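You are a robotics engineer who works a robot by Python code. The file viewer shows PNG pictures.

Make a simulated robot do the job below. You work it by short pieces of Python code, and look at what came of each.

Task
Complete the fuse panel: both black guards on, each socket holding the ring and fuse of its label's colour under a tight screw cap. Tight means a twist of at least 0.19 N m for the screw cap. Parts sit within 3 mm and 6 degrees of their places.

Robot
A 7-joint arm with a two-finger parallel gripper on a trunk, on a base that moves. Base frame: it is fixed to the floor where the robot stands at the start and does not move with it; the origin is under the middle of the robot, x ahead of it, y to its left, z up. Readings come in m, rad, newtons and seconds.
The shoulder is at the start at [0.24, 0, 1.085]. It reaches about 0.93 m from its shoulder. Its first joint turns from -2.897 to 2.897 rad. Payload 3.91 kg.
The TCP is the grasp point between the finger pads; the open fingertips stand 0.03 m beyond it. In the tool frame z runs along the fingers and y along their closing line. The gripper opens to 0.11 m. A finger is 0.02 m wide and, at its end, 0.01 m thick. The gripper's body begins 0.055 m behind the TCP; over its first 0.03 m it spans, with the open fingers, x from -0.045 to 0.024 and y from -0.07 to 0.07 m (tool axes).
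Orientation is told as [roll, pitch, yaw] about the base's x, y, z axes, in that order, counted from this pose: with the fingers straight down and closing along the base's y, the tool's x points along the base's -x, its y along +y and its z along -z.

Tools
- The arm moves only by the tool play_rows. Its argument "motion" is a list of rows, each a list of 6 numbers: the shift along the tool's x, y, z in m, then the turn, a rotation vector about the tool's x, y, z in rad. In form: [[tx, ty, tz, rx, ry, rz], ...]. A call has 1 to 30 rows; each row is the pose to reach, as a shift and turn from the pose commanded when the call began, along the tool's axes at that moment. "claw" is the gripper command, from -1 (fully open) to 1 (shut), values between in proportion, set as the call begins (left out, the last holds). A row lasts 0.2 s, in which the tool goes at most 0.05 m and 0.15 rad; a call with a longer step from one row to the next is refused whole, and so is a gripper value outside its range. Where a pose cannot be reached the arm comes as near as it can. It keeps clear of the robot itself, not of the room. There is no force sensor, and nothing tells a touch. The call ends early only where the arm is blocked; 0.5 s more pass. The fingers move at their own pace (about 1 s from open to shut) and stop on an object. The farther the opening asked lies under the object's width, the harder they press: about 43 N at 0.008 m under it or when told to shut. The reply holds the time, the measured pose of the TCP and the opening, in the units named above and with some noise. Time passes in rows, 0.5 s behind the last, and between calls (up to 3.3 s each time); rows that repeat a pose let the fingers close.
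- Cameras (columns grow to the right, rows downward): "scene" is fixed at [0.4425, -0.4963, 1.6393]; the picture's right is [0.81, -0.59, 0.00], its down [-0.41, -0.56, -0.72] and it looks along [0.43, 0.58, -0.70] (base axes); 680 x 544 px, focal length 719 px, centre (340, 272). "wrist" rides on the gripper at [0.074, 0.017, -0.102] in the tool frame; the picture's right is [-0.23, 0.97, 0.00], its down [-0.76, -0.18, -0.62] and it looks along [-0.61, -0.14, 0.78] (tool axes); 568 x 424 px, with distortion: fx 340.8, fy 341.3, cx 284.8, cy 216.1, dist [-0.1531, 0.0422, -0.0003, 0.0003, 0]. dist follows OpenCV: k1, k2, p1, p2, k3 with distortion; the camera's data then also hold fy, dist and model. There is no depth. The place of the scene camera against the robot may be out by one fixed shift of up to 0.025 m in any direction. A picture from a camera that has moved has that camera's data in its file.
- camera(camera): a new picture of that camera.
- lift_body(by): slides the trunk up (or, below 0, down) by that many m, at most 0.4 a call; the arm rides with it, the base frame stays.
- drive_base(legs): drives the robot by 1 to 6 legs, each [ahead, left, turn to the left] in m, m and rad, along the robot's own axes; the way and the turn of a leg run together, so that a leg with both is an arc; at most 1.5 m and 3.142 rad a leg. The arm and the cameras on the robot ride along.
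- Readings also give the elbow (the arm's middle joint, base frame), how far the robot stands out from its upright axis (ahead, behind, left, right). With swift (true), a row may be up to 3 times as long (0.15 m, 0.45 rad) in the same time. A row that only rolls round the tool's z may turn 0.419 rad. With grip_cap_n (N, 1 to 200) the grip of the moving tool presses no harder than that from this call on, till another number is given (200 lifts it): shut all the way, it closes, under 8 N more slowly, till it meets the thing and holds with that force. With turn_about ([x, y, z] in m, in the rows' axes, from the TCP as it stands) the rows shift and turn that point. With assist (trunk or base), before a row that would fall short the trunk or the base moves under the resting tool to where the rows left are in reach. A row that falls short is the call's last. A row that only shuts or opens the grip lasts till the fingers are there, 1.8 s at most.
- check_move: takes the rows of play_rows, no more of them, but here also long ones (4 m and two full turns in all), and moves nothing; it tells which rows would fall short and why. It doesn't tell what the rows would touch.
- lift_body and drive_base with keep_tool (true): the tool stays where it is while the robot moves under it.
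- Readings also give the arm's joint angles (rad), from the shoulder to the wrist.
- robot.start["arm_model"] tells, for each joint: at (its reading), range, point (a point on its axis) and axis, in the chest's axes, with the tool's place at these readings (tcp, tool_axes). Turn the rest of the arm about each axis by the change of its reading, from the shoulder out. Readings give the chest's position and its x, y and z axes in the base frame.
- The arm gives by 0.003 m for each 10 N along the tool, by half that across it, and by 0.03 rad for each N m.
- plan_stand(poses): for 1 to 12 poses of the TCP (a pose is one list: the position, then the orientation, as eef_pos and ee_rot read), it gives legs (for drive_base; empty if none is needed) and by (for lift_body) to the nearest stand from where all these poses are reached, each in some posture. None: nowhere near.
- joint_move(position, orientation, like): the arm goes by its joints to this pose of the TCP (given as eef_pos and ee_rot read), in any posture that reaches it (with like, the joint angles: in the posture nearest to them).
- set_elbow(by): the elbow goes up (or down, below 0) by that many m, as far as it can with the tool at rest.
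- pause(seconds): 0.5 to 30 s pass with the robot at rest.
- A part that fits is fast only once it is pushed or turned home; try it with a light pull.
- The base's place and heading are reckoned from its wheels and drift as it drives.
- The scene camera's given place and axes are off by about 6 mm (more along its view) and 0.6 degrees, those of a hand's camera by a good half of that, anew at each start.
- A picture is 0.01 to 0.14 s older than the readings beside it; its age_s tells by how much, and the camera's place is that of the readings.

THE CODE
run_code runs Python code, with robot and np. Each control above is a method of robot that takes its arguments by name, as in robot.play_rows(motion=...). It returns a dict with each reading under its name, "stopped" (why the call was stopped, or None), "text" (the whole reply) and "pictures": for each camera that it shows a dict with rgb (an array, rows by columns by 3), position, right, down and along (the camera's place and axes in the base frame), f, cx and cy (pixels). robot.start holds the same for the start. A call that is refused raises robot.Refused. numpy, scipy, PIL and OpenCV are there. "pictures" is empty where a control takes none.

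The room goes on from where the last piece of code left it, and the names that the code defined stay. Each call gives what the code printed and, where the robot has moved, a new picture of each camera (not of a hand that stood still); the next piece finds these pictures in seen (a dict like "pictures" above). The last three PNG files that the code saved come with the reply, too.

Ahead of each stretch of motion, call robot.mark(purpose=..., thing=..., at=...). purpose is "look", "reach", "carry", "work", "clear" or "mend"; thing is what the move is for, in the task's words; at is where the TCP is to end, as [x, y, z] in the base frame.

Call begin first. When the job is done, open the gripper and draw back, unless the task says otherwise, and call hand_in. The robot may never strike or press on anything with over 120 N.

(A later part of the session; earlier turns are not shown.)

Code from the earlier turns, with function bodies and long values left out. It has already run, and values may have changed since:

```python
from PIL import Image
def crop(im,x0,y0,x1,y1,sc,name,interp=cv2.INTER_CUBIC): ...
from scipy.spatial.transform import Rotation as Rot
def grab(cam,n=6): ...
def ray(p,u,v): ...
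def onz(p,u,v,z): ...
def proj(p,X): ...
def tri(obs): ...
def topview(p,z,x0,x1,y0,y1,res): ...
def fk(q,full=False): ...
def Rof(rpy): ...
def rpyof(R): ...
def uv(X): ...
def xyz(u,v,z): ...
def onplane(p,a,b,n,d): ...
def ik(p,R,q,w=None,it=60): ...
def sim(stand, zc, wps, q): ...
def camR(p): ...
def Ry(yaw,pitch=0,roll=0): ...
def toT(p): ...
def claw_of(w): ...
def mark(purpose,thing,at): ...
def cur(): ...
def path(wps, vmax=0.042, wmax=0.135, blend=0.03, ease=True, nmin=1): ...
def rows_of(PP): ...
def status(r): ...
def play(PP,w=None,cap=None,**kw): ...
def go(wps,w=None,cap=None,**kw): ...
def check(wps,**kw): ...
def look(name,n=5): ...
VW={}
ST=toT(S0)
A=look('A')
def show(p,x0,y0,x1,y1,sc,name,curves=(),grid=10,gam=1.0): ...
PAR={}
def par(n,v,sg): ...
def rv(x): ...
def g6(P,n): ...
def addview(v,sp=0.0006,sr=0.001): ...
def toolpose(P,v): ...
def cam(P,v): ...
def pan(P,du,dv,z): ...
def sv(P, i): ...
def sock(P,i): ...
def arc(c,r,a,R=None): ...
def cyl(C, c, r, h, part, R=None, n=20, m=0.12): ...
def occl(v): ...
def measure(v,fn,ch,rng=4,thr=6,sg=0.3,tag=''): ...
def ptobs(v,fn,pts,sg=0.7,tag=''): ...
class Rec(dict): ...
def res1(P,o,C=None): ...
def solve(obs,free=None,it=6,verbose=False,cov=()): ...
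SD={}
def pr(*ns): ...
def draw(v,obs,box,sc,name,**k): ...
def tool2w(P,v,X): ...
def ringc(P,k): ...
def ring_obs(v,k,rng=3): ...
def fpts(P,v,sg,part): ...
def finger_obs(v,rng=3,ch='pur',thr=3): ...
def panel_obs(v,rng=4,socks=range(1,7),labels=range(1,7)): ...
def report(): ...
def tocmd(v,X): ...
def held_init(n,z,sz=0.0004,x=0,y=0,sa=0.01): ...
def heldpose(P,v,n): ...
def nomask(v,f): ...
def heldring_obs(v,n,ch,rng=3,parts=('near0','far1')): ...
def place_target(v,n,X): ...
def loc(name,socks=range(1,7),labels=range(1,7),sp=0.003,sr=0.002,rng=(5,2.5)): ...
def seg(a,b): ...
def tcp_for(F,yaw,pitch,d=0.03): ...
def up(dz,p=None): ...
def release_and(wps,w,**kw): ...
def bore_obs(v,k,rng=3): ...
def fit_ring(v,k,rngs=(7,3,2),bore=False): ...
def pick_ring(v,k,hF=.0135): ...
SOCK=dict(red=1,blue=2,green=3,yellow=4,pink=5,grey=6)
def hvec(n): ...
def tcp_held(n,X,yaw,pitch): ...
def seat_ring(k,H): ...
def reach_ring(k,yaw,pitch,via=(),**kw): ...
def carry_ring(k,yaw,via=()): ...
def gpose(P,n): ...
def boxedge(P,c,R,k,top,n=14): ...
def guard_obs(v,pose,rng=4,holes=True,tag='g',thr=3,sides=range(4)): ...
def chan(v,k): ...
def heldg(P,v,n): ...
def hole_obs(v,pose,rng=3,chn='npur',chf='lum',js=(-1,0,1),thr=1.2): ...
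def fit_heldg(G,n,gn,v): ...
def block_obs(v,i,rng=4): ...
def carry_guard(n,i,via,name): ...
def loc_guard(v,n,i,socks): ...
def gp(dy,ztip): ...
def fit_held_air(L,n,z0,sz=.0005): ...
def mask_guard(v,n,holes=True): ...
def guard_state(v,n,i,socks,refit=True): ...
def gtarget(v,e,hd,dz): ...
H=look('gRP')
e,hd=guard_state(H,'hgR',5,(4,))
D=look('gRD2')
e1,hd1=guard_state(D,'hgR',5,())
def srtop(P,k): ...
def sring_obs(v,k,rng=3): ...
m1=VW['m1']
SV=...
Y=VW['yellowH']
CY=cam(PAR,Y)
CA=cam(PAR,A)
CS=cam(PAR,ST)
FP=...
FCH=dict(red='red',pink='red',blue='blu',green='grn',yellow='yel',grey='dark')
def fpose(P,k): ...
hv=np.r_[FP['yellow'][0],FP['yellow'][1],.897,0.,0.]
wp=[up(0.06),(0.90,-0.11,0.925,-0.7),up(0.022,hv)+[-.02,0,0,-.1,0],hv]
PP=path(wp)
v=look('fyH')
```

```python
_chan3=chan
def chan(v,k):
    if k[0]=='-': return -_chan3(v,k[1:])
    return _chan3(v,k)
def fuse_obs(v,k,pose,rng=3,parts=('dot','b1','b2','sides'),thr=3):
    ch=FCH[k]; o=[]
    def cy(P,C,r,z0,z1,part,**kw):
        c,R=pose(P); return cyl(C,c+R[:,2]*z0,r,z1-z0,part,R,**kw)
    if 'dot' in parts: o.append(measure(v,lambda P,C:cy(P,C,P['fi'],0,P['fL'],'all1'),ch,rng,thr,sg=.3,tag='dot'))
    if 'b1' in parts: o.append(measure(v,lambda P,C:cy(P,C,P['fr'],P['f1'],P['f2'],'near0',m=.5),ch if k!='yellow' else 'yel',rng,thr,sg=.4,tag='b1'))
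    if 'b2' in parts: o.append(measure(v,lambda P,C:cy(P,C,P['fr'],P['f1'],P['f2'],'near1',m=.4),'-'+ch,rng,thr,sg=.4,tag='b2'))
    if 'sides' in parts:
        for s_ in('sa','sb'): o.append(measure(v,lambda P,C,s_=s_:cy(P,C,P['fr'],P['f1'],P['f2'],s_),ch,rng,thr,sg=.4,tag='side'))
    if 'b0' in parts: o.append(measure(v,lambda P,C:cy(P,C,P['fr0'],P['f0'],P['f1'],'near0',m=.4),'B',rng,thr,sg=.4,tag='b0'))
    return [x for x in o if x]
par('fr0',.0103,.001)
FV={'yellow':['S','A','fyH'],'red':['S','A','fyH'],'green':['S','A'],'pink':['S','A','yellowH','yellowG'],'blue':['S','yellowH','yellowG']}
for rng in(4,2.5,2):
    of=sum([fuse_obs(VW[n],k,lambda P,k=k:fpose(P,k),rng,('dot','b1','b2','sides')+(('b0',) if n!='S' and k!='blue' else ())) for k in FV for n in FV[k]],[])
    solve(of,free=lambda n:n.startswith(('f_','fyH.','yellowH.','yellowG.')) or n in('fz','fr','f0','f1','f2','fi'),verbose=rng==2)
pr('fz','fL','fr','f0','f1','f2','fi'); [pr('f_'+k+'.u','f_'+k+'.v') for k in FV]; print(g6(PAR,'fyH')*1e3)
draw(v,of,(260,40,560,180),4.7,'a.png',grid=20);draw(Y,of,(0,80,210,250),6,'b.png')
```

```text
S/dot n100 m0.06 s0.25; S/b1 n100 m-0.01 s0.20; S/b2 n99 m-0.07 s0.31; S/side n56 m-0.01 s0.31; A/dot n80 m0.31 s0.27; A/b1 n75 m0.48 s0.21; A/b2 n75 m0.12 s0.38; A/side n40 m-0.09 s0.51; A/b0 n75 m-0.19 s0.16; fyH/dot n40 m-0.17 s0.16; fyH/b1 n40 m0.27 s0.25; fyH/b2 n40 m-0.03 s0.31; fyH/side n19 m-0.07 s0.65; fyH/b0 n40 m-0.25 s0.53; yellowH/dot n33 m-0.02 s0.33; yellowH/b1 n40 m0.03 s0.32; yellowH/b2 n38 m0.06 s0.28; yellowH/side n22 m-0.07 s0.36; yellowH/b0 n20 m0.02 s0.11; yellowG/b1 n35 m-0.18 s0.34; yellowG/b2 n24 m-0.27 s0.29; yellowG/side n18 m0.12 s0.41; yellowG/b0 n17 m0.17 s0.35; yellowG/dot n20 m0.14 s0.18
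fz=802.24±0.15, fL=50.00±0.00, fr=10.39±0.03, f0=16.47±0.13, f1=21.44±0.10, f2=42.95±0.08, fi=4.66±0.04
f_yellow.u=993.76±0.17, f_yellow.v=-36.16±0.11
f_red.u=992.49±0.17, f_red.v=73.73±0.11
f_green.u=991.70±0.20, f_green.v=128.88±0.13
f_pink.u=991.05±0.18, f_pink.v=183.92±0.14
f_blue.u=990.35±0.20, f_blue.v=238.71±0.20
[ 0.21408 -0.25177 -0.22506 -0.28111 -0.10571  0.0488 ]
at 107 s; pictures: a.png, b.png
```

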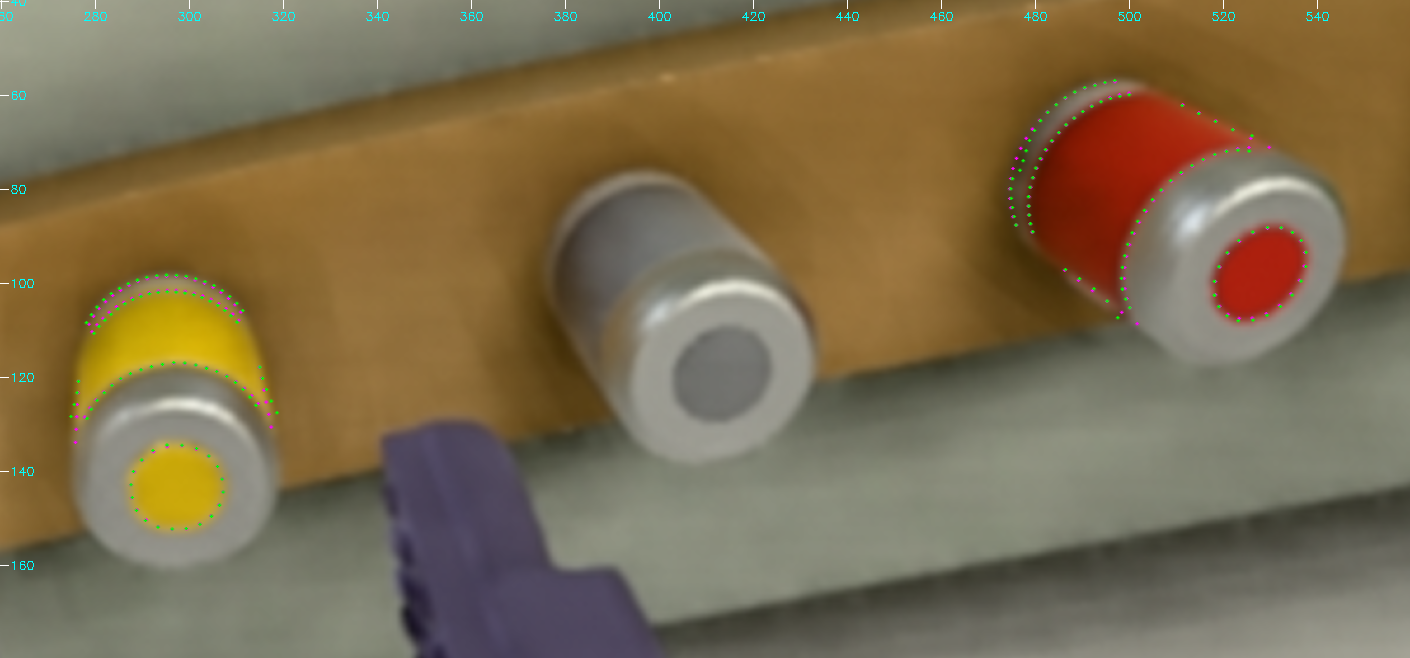

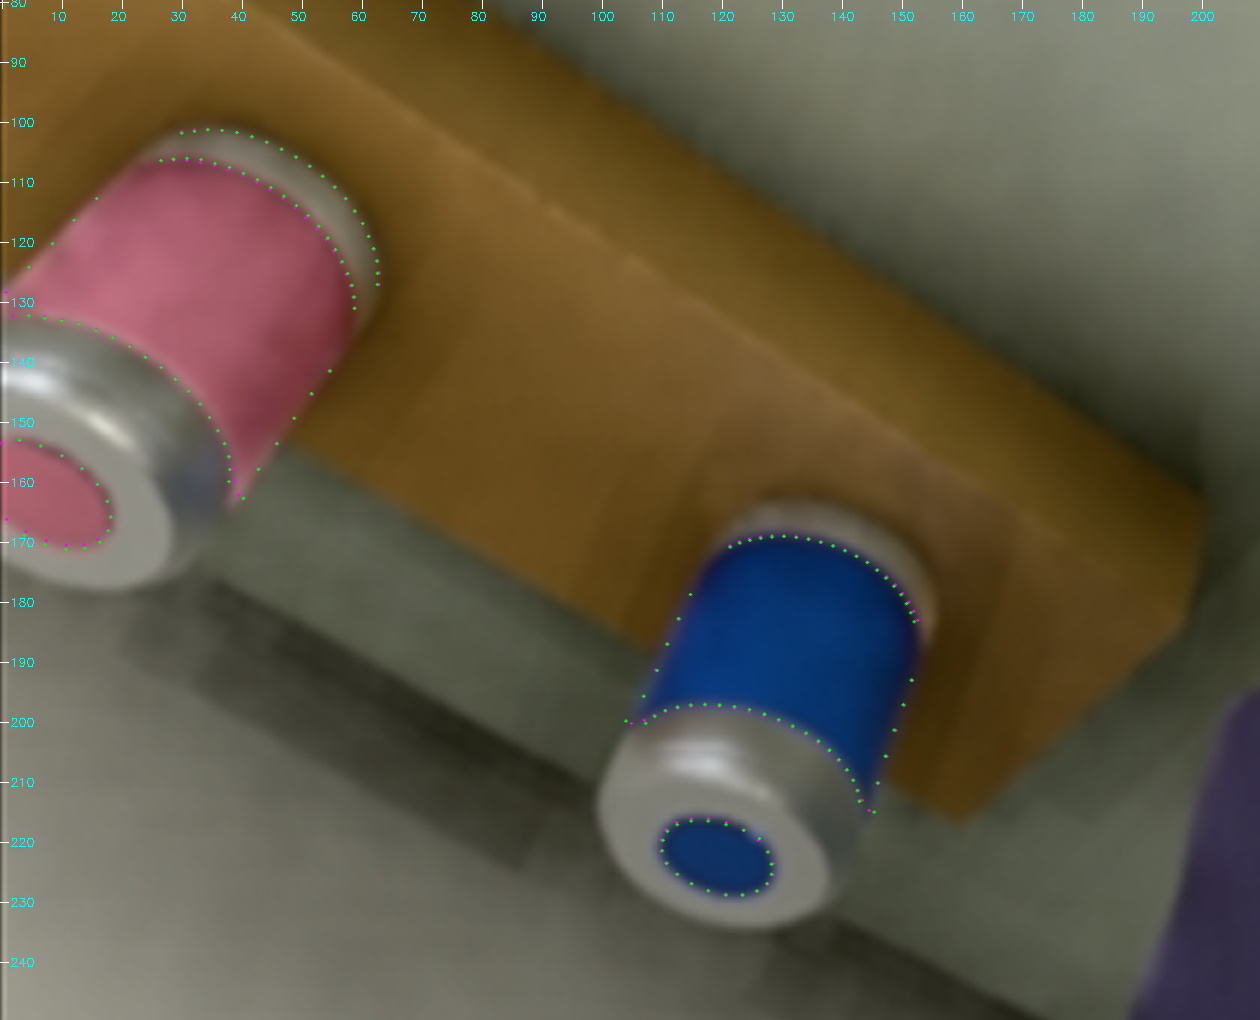

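```python
PAR['f_grey.u']=.9931;PAR['f_grey.v']=.0188
def pick_fuse(v,k):
    g=np.r_[tocmd(v,fpose(PAR,k)[0]+[0,0,.056]),v['cmd'][3:]]
    assert np.linalg.norm((g-cur())[:2])<0.005
    mark('reach',k+' fuse',g); play([up(.022,g),up(.006,g),g]); r=play([cur()],w=0.0,cap=35)
    assert 0.018<r['grip_width']<0.023
    G=look('f'+k+'G'); addview(G)
    for i in range(3): PAR[G['name']+'.%d'%i]=(toolpose(PAR,v)[0]-v['cmd'][:3]+G['cmd'][:3]-G['t0'])[i]
    t,R=toolpose(PAR,G); n='hf'+k; c=R.T@(fpose(PAR,k)[0]-t)
    held_init(n,c[2],x=c[0],sz=.0005,sa=.008)
    for rng in(4,2):
        o=nomask(G,lambda:fuse_obs(G,k,lambda P:heldpose(P,G,n),rng,('dot','b1','b2'))); solve(o,free=lambda m:m.startswith(n+'.'),verbose=rng==2)
    print('prior',(c*1e3).round(2)); pr(*[n+'.'+x for x in 'xyzab']); G['obs']=o; return G
G=pick_fuse(v,'yellow')
mark('carry','yellow fuse',sock(PAR,4)+[0,0,.058])
play([up(.01),up(.03),up(.05)])
L=look('fyL'); addview(L)
Sx=toT(grab('scene',6)); Sx.pop('all'); Sx.update(scene=True,name='S')
o=nomask(L,lambda:fuse_obs(L,'yellow',lambda P:heldpose(P,L,'hfyellow'),3,('dot','b1','b2')))
Image.fromarray(np.hstack([draw(G,G['obs'],(260,90,340,220),8,None),draw(L,o,(260,90,340,220),8,None)])).save('a.png')
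show(Sx,290,170,360,250,12,'b.png')
```

```text
t 108.0 stop None cmd [ 0.9935 -0.0361  0.8582  0.      0.    ] d_mm [-0.2  0.8 -1.5] drot [ 0.     0.003 -0.001] w 0.038
   q [0.784, 1.532, -1.63, 1.742, -1.616, 1.52, -2.18] elb [ 0.761 -0.313  1.086] chest z 1.0986
t 109.2 stop None cmd [ 0.9935 -0.0361  0.8582  0.      0.    ] d_mm [-0.1  0.6 -1.8] drot [ 0.     0.003 -0.001] w 0.0195
   q [0.784, 1.532, -1.63, 1.74, -1.616, 1.52, -2.18] elb [ 0.761 -0.313  1.086] chest z 1.0986
fyellowG/dot n20 m-0.21 s0.10; fyellowG/b1 n20 m-0.01 s0.15; fyellowG/b2 n19 m-0.03 s0.46
prior [-0.17 -0.   56.  ]
hfyellow.x=-0.17±0.25, hfyellow.y=0.13±0.27, hfyellow.z=55.83±0.41, hfyellow.a=-2.01±5.67, hfyellow.b=-3.38±4.92
t 110.3 stop None cmd [ 0.9935 -0.0361  0.9082  0.      0.    ] d_mm [ 0.8 -0.3  0.4] drot [-0.002  0.003 -0.001] w 0.0195
   q [0.785, 1.6, -1.559, 1.745, -1.538, 1.581, -2.178] elb [ 0.761 -0.309  1.109] chest z 1.0985
at 110 s; pictures: scene, wrist, a.png, b.png
```

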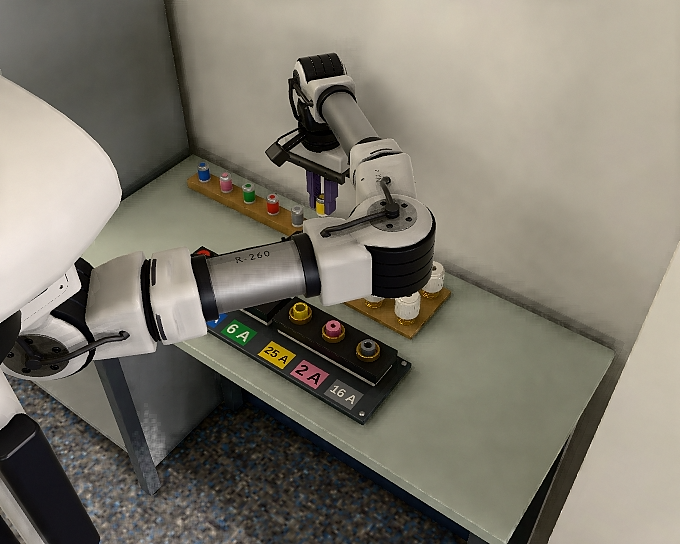

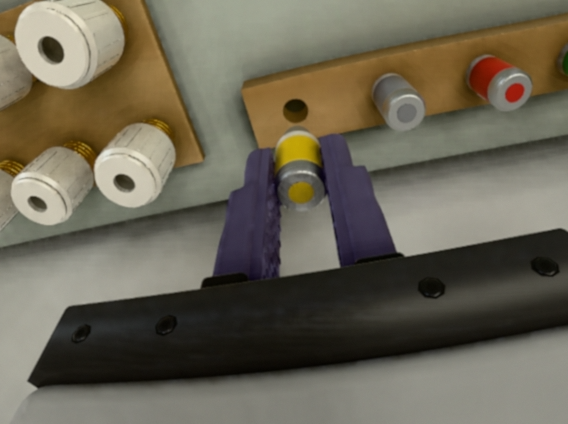

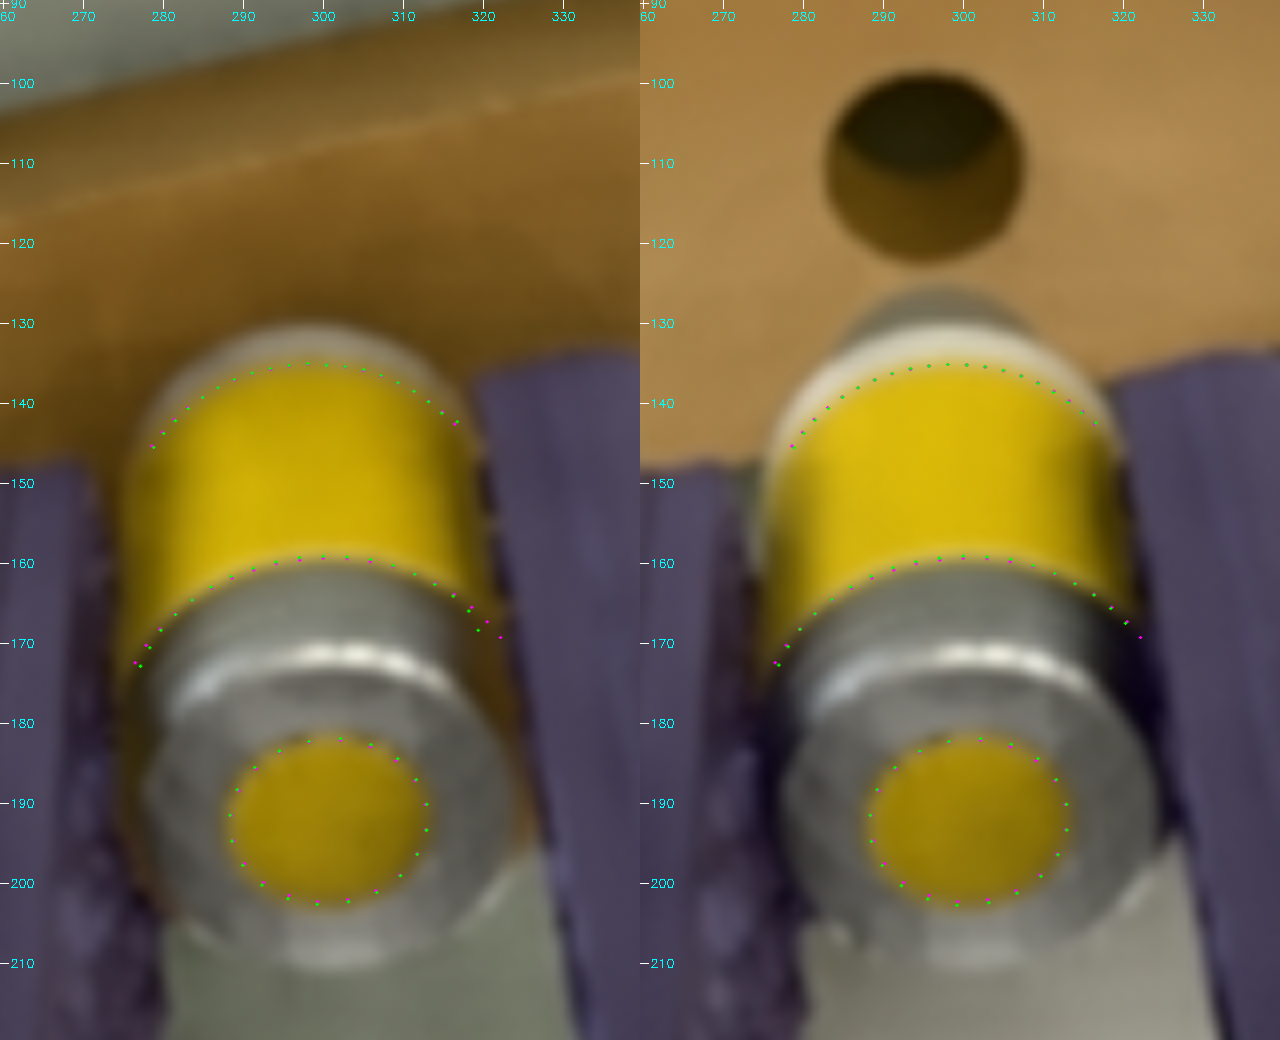

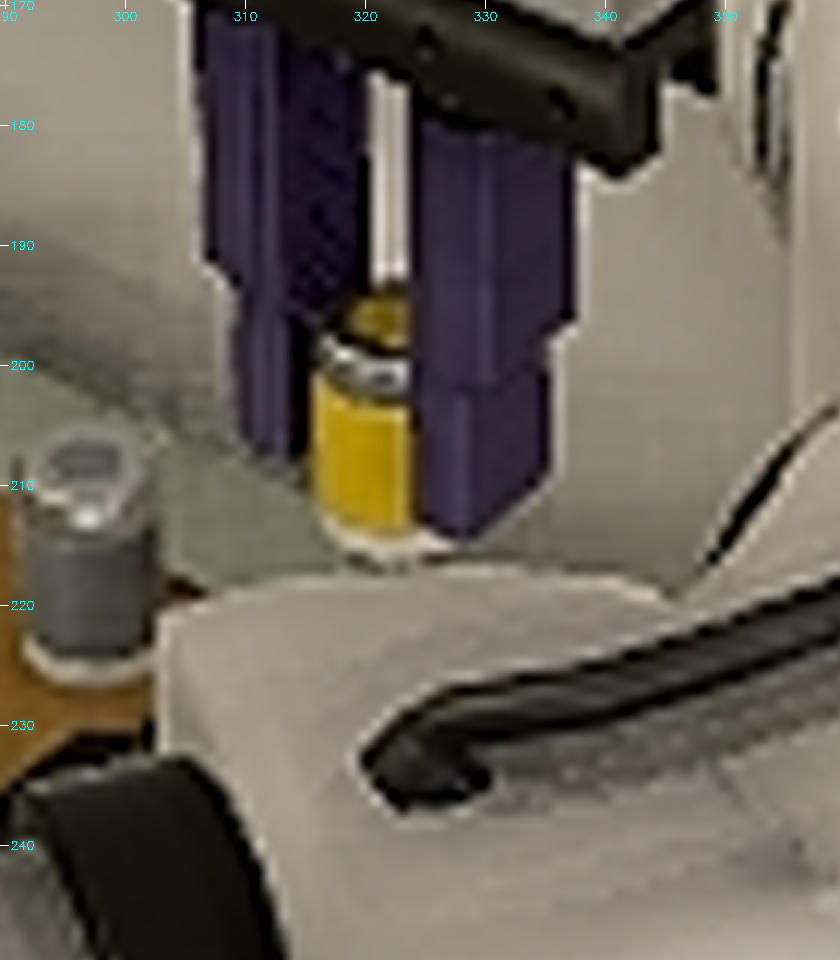

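```python
par('ft_yellow',.007,.001);par('ftz0',0.0,.004)
def tip_obs(v,k,n,ch,rng=3,m=.75):
    def f(P,C):
        c,R=heldpose(P,v,n); return cyl(C,c+R[:,2]*P['ftz0'],P['ft_'+k],.01,'near0',R,m=m)
    return nomask(v,lambda:[x for x in [measure(v,f,ch,rng,2,sg=.25,tag='tip')] if x])
for rng in(4,2):
    ot=tip_obs(L,'yellow','hfyellow','blu',rng,.55); solve(ot,free=lambda n:n in('ft_yellow','ftz0'),verbose=True)
pr('ft_yellow','ftz0')
for rt in(.0065,.00675,.007):
    PAR['ft_yellow']=rt; solve(ot,free=lambda n:n=='ftz0'); pr('ft_yellow','ftz0')
par('hr',.008,.002);par('hz',.818,.002);par('hu',PAR['f_yellow.u'],.0002);par('hv',PAR['f_yellow.v'],.001)
for rng in(4,2):
    oh=[measure(L,lambda P,C:cyl(C,np.array([P['hu'],P['hv'],P['hz']]),P['hr'],0,'all1',n=30),'dark',rng,3)]
    solve(oh,free=lambda n:n in('hr','hz','hu','hv'))
pr('hr','hz','hu','hv')
draw(L,ot+oh,(270,90,330,150),16,'a.png')
```

```text
fyL/tip n20 m0.00 s0.10
fyL/tip n20 m0.01 s0.11
ft_yellow=6.70±0.36, ftz0=2.46±0.98
ft_yellow=6.50±0.36, ftz0=1.93±0.18
ft_yellow=6.75±0.36, ftz0=2.59±0.18
ft_yellow=7.00±0.36, ftz0=3.25±0.18
hr=7.32±0.09, hz=818.40±0.60, hu=993.77±0.19, hv=-35.85±0.13
at 110 s; pictures: a.png
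```

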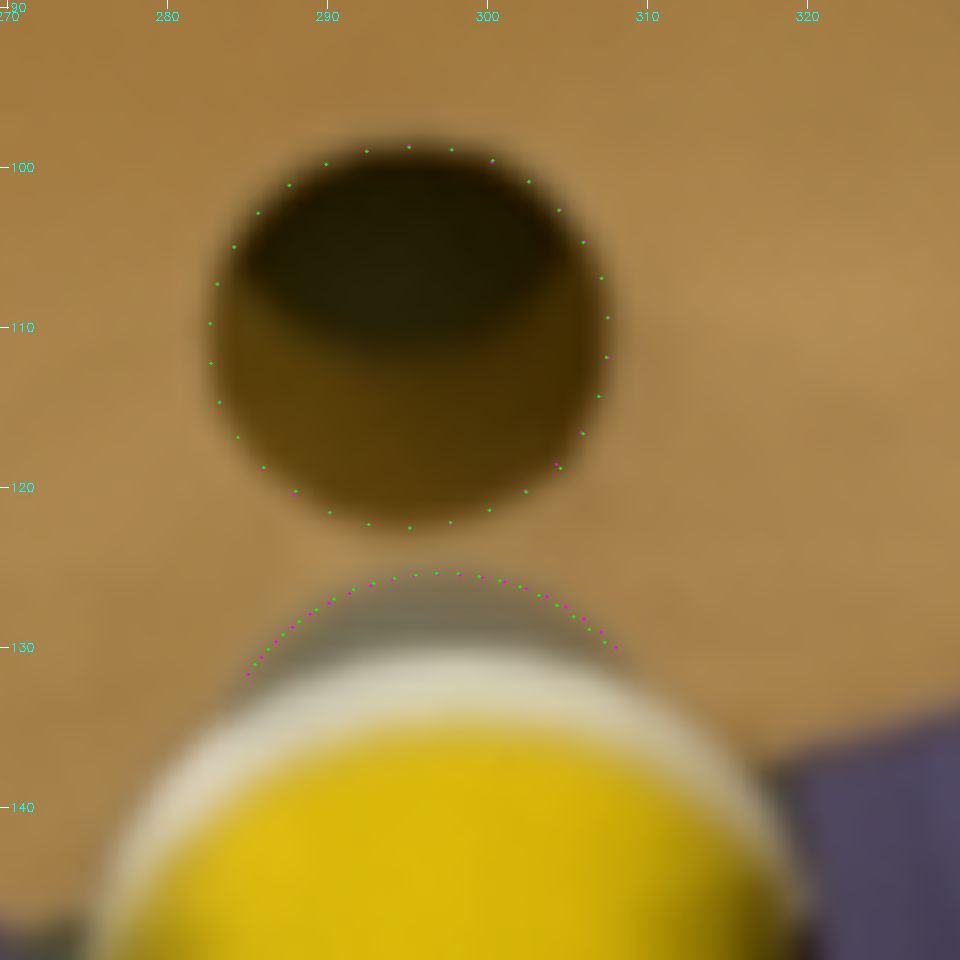

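```python
PAR['ft_yellow']=.0068;PAR['ftz0']=.0027
def ringtop(k): return srtop(PAR,k)+[0,0,PAR['rh']]
def panel2(v,rng,socks=range(1,7)):
    o=panel_obs(v,rng,())
    for i in socks:
        o.append(measure(v,lambda P,C,i=i:cyl(C,sock(P,i)+[0,0,.0023],P['Ro'],P['hc']-.0023,'near0',m=.3),'yel',rng,3,sg=.8,tag='col'))
    return [x for x in o if x]
def loc2(name,sp=.001,sr=.0012,rings=(),n=5,extra=None):
    v=look(name,n); addview(v,sp=sp,sr=sr)
    for rng in(4,2):
        o=panel_obs(v,rng,())+sum([sring_obs(v,k,rng) for k in rings],[])+(extra(v,rng) if extra else []); solve(o,free=lambda m:m.startswith(name+'.'),it=4,verbose=rng==2)
    v['obs']=o; t,R=toolpose(PAR,v)
    print(name,'tool-cmd mm',((t-v['cmd'][:3])*1e3).round(2),'rot',Rot.from_matrix(R@Ry(*v['cmd'][3:]).T).as_rotvec().round(4),'sd',[round(SD[name+'.%d'%i]*1e3,2) for i in range(3)])
    return v
def carry_fuse(k,yaw,via,rings):
    n='hf'+k; hv=tcp_held(n,ringtop(k)+[0,0,.002],yaw,0.)
    wp=list(via)+[up(.014,hv),hv]; r=go(wp,blend=.025,vmax=.036); assert r['grip_width']>.018
    return loc2('f'+k+'P',rings=rings)
H=carry_fuse('yellow',0.1,[(0.975,-0.045,0.935,0.0),(0.86,-0.115,0.935,0.08)],('pink','green','blue','grey'))
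def fuse_view(H,k,name='a.png'):
    n='hf'+k; C=cam(PAR,H); c,R=heldpose(PAR,H,n); aa=np.linspace(0,2*np.pi,60)
    of=nomask(H,lambda:fuse_obs(H,k,lambda P:heldpose(P,H,n),2,('dot','b1','b2')))
    print('fuse residuals',[(x['tag'],round(float(np.median(res1(PAR,x))),2)) for x in of],'foot - bore mm',((c-ringtop(k))*1e3).round(2),'tilt',R[:2,2].round(4))
    cs=[(proj(C,arc(ringtop(k),PAR['ri_'+k],aa)),(0,255,255)),(proj(C,arc(ringtop(k),.01,aa)),(0,0,255)),(proj(C,cyl(C,c+R[:,2]*PAR['ftz0'],PAR['ri_'+k]-.00045,.01,'near0',R)),(255,0,0))]+[(x['m'],(0,255,0)) for x in of]
    Image.fromarray(np.hstack([show(H,258,90,338,215,8.5,None,cs),show(H,258,90,338,215,8.5,None)])).save(name)
fuse_view(H,'yellow'); draw(H,H['obs'],(0,0,568,250),2.5,'b.png',grid=50)
```

```text
t 112.4 stop None cmd [ 0.8086 -0.1356  0.9178  0.1     0.    ] d_mm [ 0.9  0.2 -0. ] drot [0.001 0.006 0.003] w 0.0195
   q [1.351, 1.576, -1.513, 2.374, -1.52, 1.607, -2.218] elb [ 0.595 -0.426  1.108] chest z 1.1038
fyellowP/lab n107 m0.06 s0.09; fyellowP/bpink n24 m0.05 s0.25; fyellowP/bgreen n24 m-0.49 s0.41; fyellowP/bblue n24 m0.14 s0.29; fyellowP/bgrey n24 m-0.01 s0.53
fyellowP tool-cmd mm [ 0.38 -0.37 -0.16] rot [0.0012 0.0055 0.0021] sd [np.float64(0.12), np.float64(0.11), np.float64(0.11)]
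fuse residuals [('dot', -0.11), ('b1', 0.0), ('b2', -0.05)] foot - bore mm [ 0.08 -0.3   1.84] tilt [ 0.0024 -0.0035]
at 112 s; pictures: scene, wrist, a.png, b.png
```

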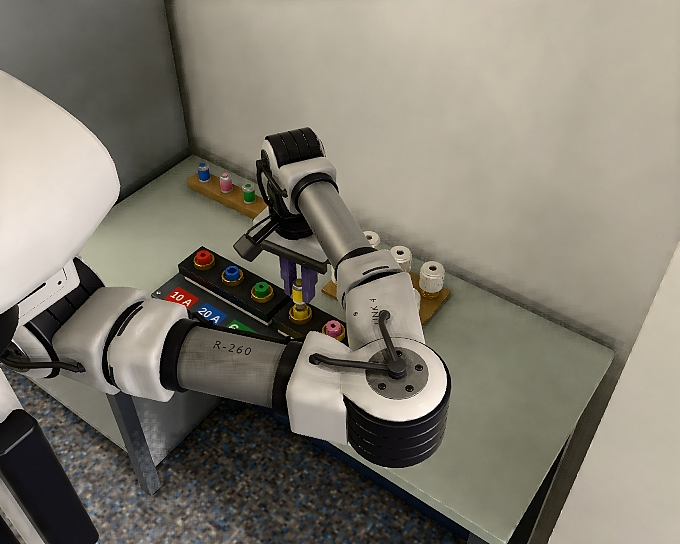

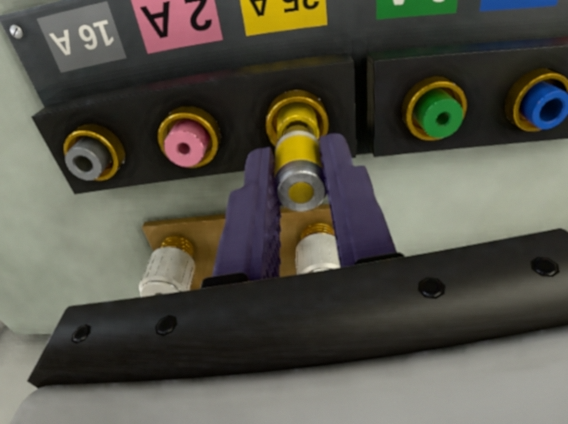

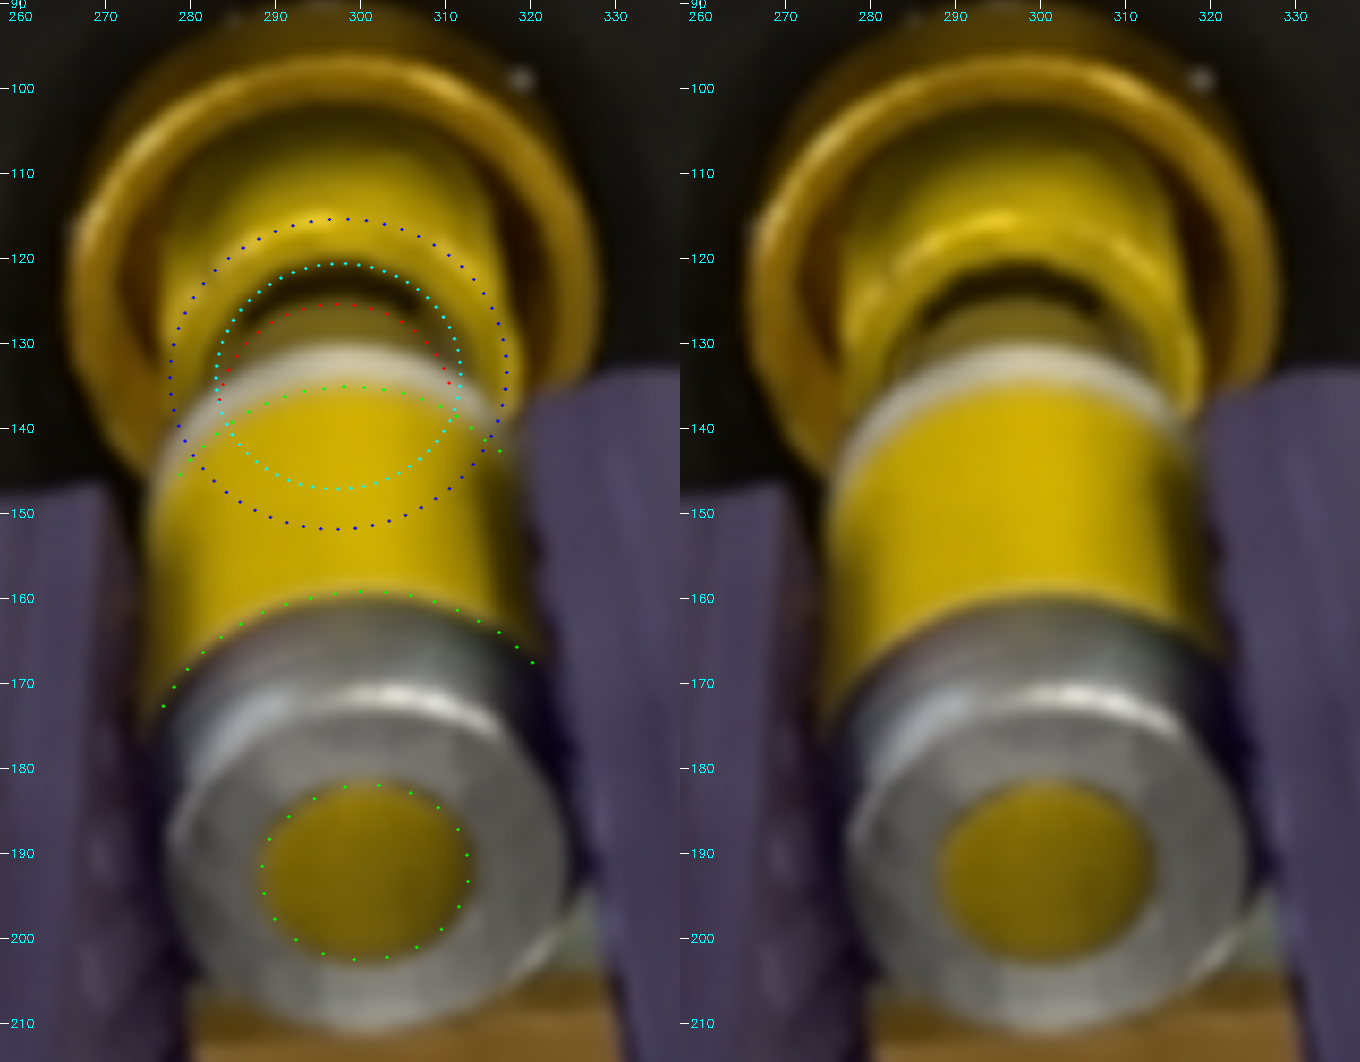

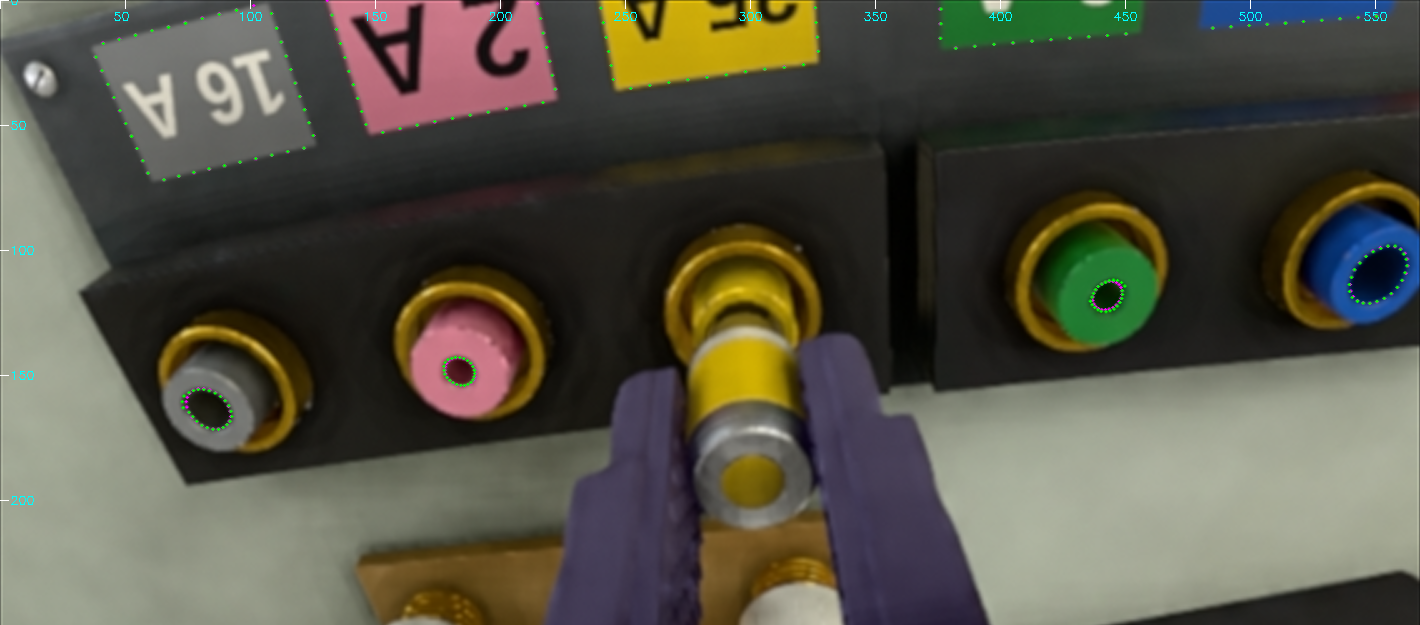

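```python
def scene_now(n=5):
    Sx=toT(grab('scene',n)); Sx.pop('all'); Sx.update(scene=True,name='S'); return Sx
Sx=scene_now(8); c,R=heldpose(PAR,H,'hfyellow'); CS=cam(PAR,ST)
cs=[(proj(CS,cyl(CS,c+[0,0,z],r_,0,'near0',n=12)),col) for z,r_,col in((0,.0068,(255,0,0)),(.0165,.0103,(0,255,0)))]
Image.fromarray(np.hstack([show(Sx,280,270,320,330,16,None,cs),show(Sx,280,270,320,330,16,None)])).save('b.png')
def ferr(v,k): return heldpose(PAR,v,'hf'+k)[0]-ringtop(k)
e=ferr(H,'yellow'); e[:2]*=.6
def ft(v,e,z): return v['cmd']+np.r_[-e[0],-e[1],-e[2]+z,0,0]
play([ft(H,e,z) for z in(-.001,-.004,-.007)])
D=loc2('fyD1',sp=.003,sr=.002,rings=('pink','green','blue','grey')); fuse_view(D,'yellow')
```

```text
t 113.5 stop None cmd [ 0.8086 -0.1355  0.909   0.1     0.    ] d_mm [ 0.5  0.6 -0.9] drot [0.001 0.006 0.003] w 0.0195
   q [1.351, 1.567, -1.538, 2.375, -1.545, 1.597, -2.217] elb [ 0.593 -0.422  1.102] chest z 1.1037
fyD1/lab n110 m0.06 s0.09; fyD1/bpink n24 m0.08 s0.31; fyD1/bgreen n24 m-0.42 s0.36; fyD1/bblue n14 m-0.01 s0.25; fyD1/bgrey n24 m-0.00 s0.28
fyD1 tool-cmd mm [ 0.58 -0.14 -0.19] rot [0.0005 0.0051 0.0017] sd [np.float64(0.15), np.float64(0.11), np.float64(0.11)]
fuse residuals [('dot', -0.09), ('b1', -0.05), ('b2', 0.01)] foot - bore mm [ 0.26  0.07 -7.03] tilt [ 0.0019 -0.0028]
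at 113 s; pictures: scene, wrist, b.png, a.png
```

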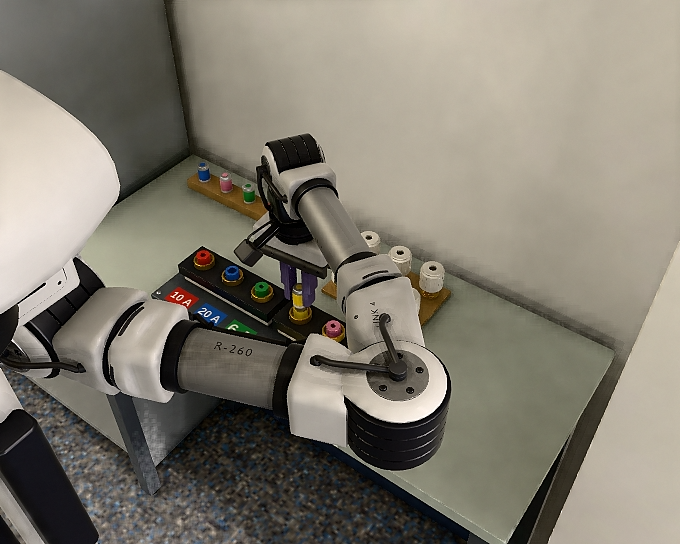

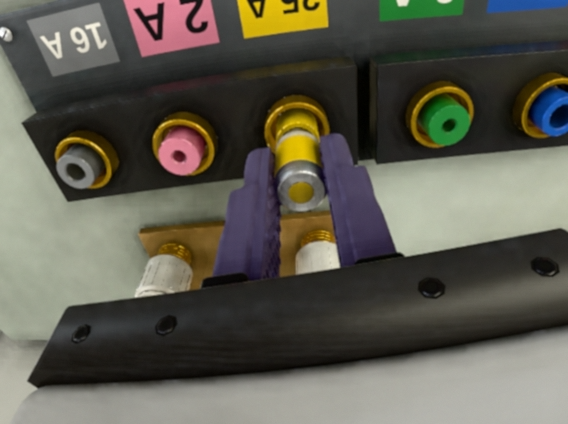

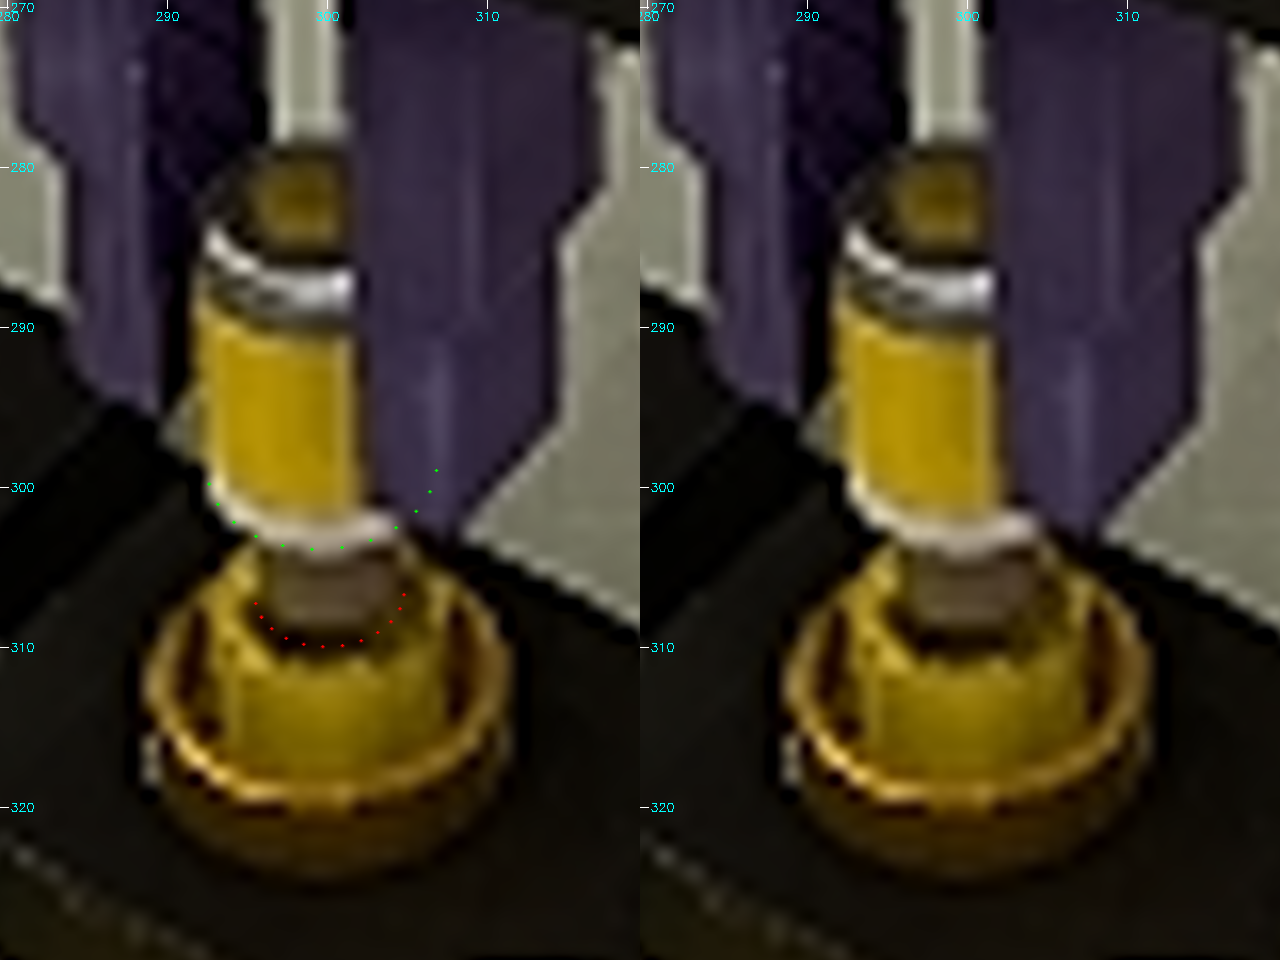

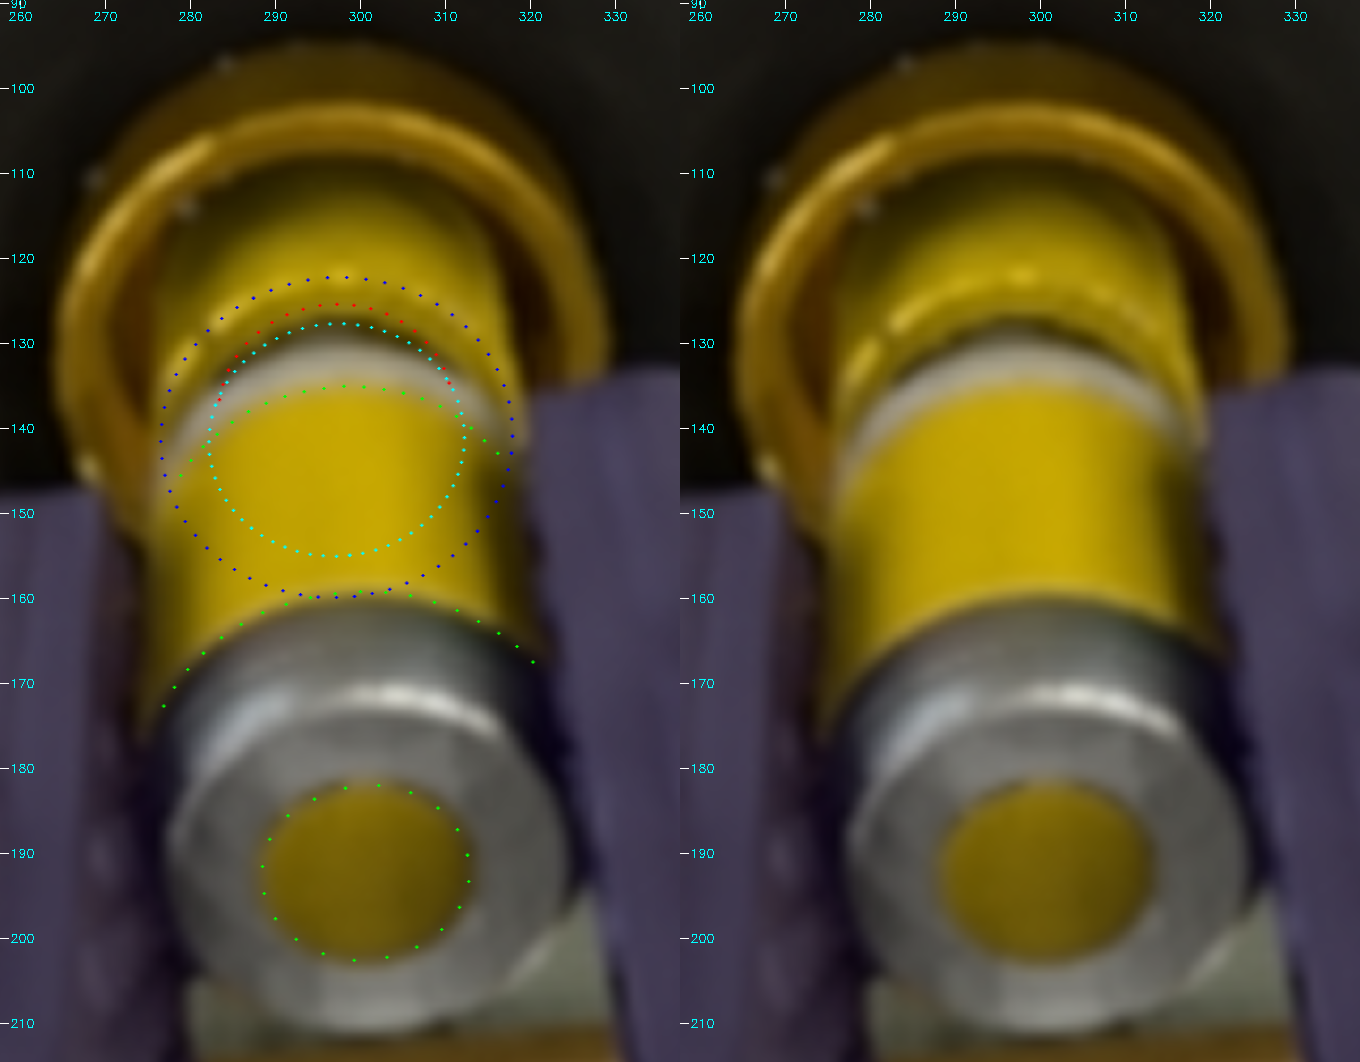

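```python
def centre_err(v,k):
    e=heldpose(PAR,v,'hf'+k)[0]-sock(PAR,SOCK[k]); e[2]-=PAR['rh']; return e
e=centre_err(D,'yellow'); print(e*1e3); e[:2]*=.8
play([ft(D,e,z) for z in(-.012,-.016,-.0185)])
D2=loc2('fyD2',sp=.003,sr=.002,rings=('pink','green','grey')); fuse_view(D2,'yellow'); print(centre_err(D2,'yellow')*1e3)
```

```text
[ 0.66302 -0.01906 -7.30062]
t 114.4 stop None cmd [ 0.808  -0.1354  0.8978  0.1     0.    ] d_mm [ 0.9 -0.9  4.3] drot [-0.001  0.002  0.001] w 0.0195
   q [1.351, 1.559, -1.562, 2.377, -1.571, 1.587, -2.217] elb [ 0.594 -0.425  1.099] chest z 1.104
fyD2/lab n113 m0.07 s0.09; fyD2/bpink n24 m-0.25 s0.64; fyD2/bgreen n24 m-0.34 s0.47; fyD2/bgrey n24 m0.08 s0.33
fyD2 tool-cmd mm [ 0.82 -0.1   2.94] rot [-0.0017  0.0014  0.0016] sd [np.float64(0.15), np.float64(0.1), np.float64(0.11)]
fuse residuals [('dot', -0.08), ('b1', 0.05), ('b2', 0.0)] foot - bore mm [  0.17   0.01 -15.1 ] tilt [-0.0017 -0.0007]
[  0.57505  -0.0787  -15.36953]
at 114 s; pictures: scene, wrist, a.png
```

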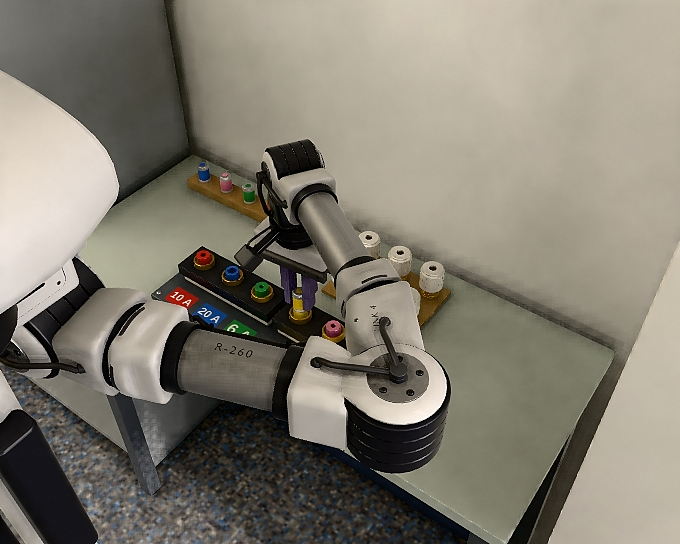

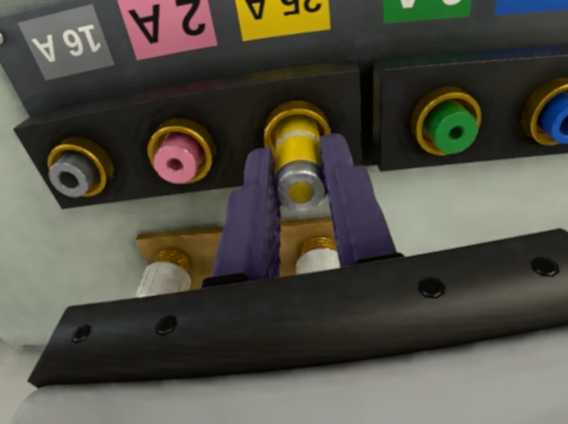

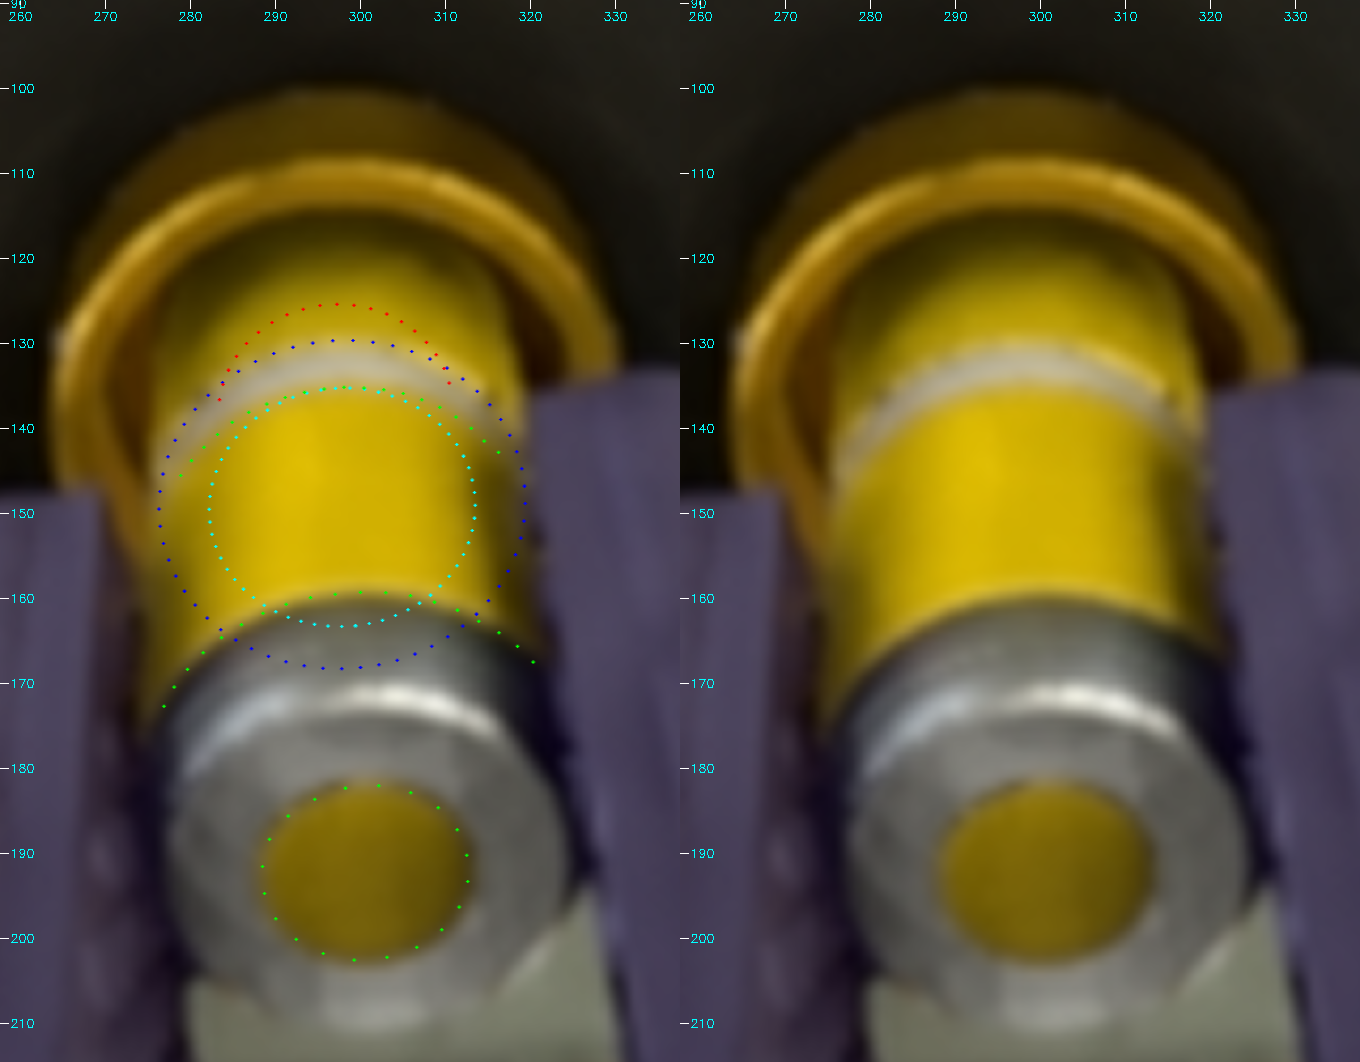

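```python
def reach_fuse(k,yaw,via,prev):
    mark('clear',prev+' fuse',up(.035)); play([up(.002)],w=0.038)
    hv=np.r_[fpose(PAR,k)[0][:2],.893,yaw,0.]
    wp=[up(0.034)]+list(via)+[up(0.018,hv)+[-.01,0,0,0,0],hv]
    mark('reach',k+' fuse',up(-.035,hv)); go(wp,blend=.022)
    v=look('f'+k+'H'); addview(v); u0=fpose(PAR,k)[0]
    for rng in(5,2):
        o=fuse_obs(v,k,lambda P:fpose(P,k),rng,('dot',) if k=='grey' else ('dot','b1','b2')); solve(o,free=lambda n:n.startswith('f_'+k),verbose=rng==2)
    print('moved',((fpose(PAR,k)[0]-u0)*1e3).round(2)); draw(v,o,(240,80,360,180),7,'a.png'); return v
v=reach_fuse('grey',0.0,[(0.90,-0.06,0.93,0.05)],'yellow')
```

```text
t 115.2 stop None cmd [ 0.808  -0.1354  0.8998  0.1     0.    ] d_mm [ 1.3  1.  -1.2] drot [-0.001  0.002  0.001] w 0.0376
   q [1.353, 1.557, -1.567, 2.379, -1.576, 1.585, -2.217] elb [ 0.593 -0.426  1.101] chest z 1.1037
t 117.5 stop None cmd [0.9931 0.0188 0.893  0.     0.    ] d_mm [ 0.9  0.8 -0.5] drot [-0.001 -0.002  0.005] w 0.0376
   q [0.668, 1.571, -1.581, 1.723, -1.574, 1.559, -2.091] elb [ 0.788 -0.279  1.101] chest z 1.1027
fgreyH/dot n20 m-0.68 s0.20
moved [0.33 0.32 0.  ]
at 117 s; pictures: scene, wrist, a.png
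```

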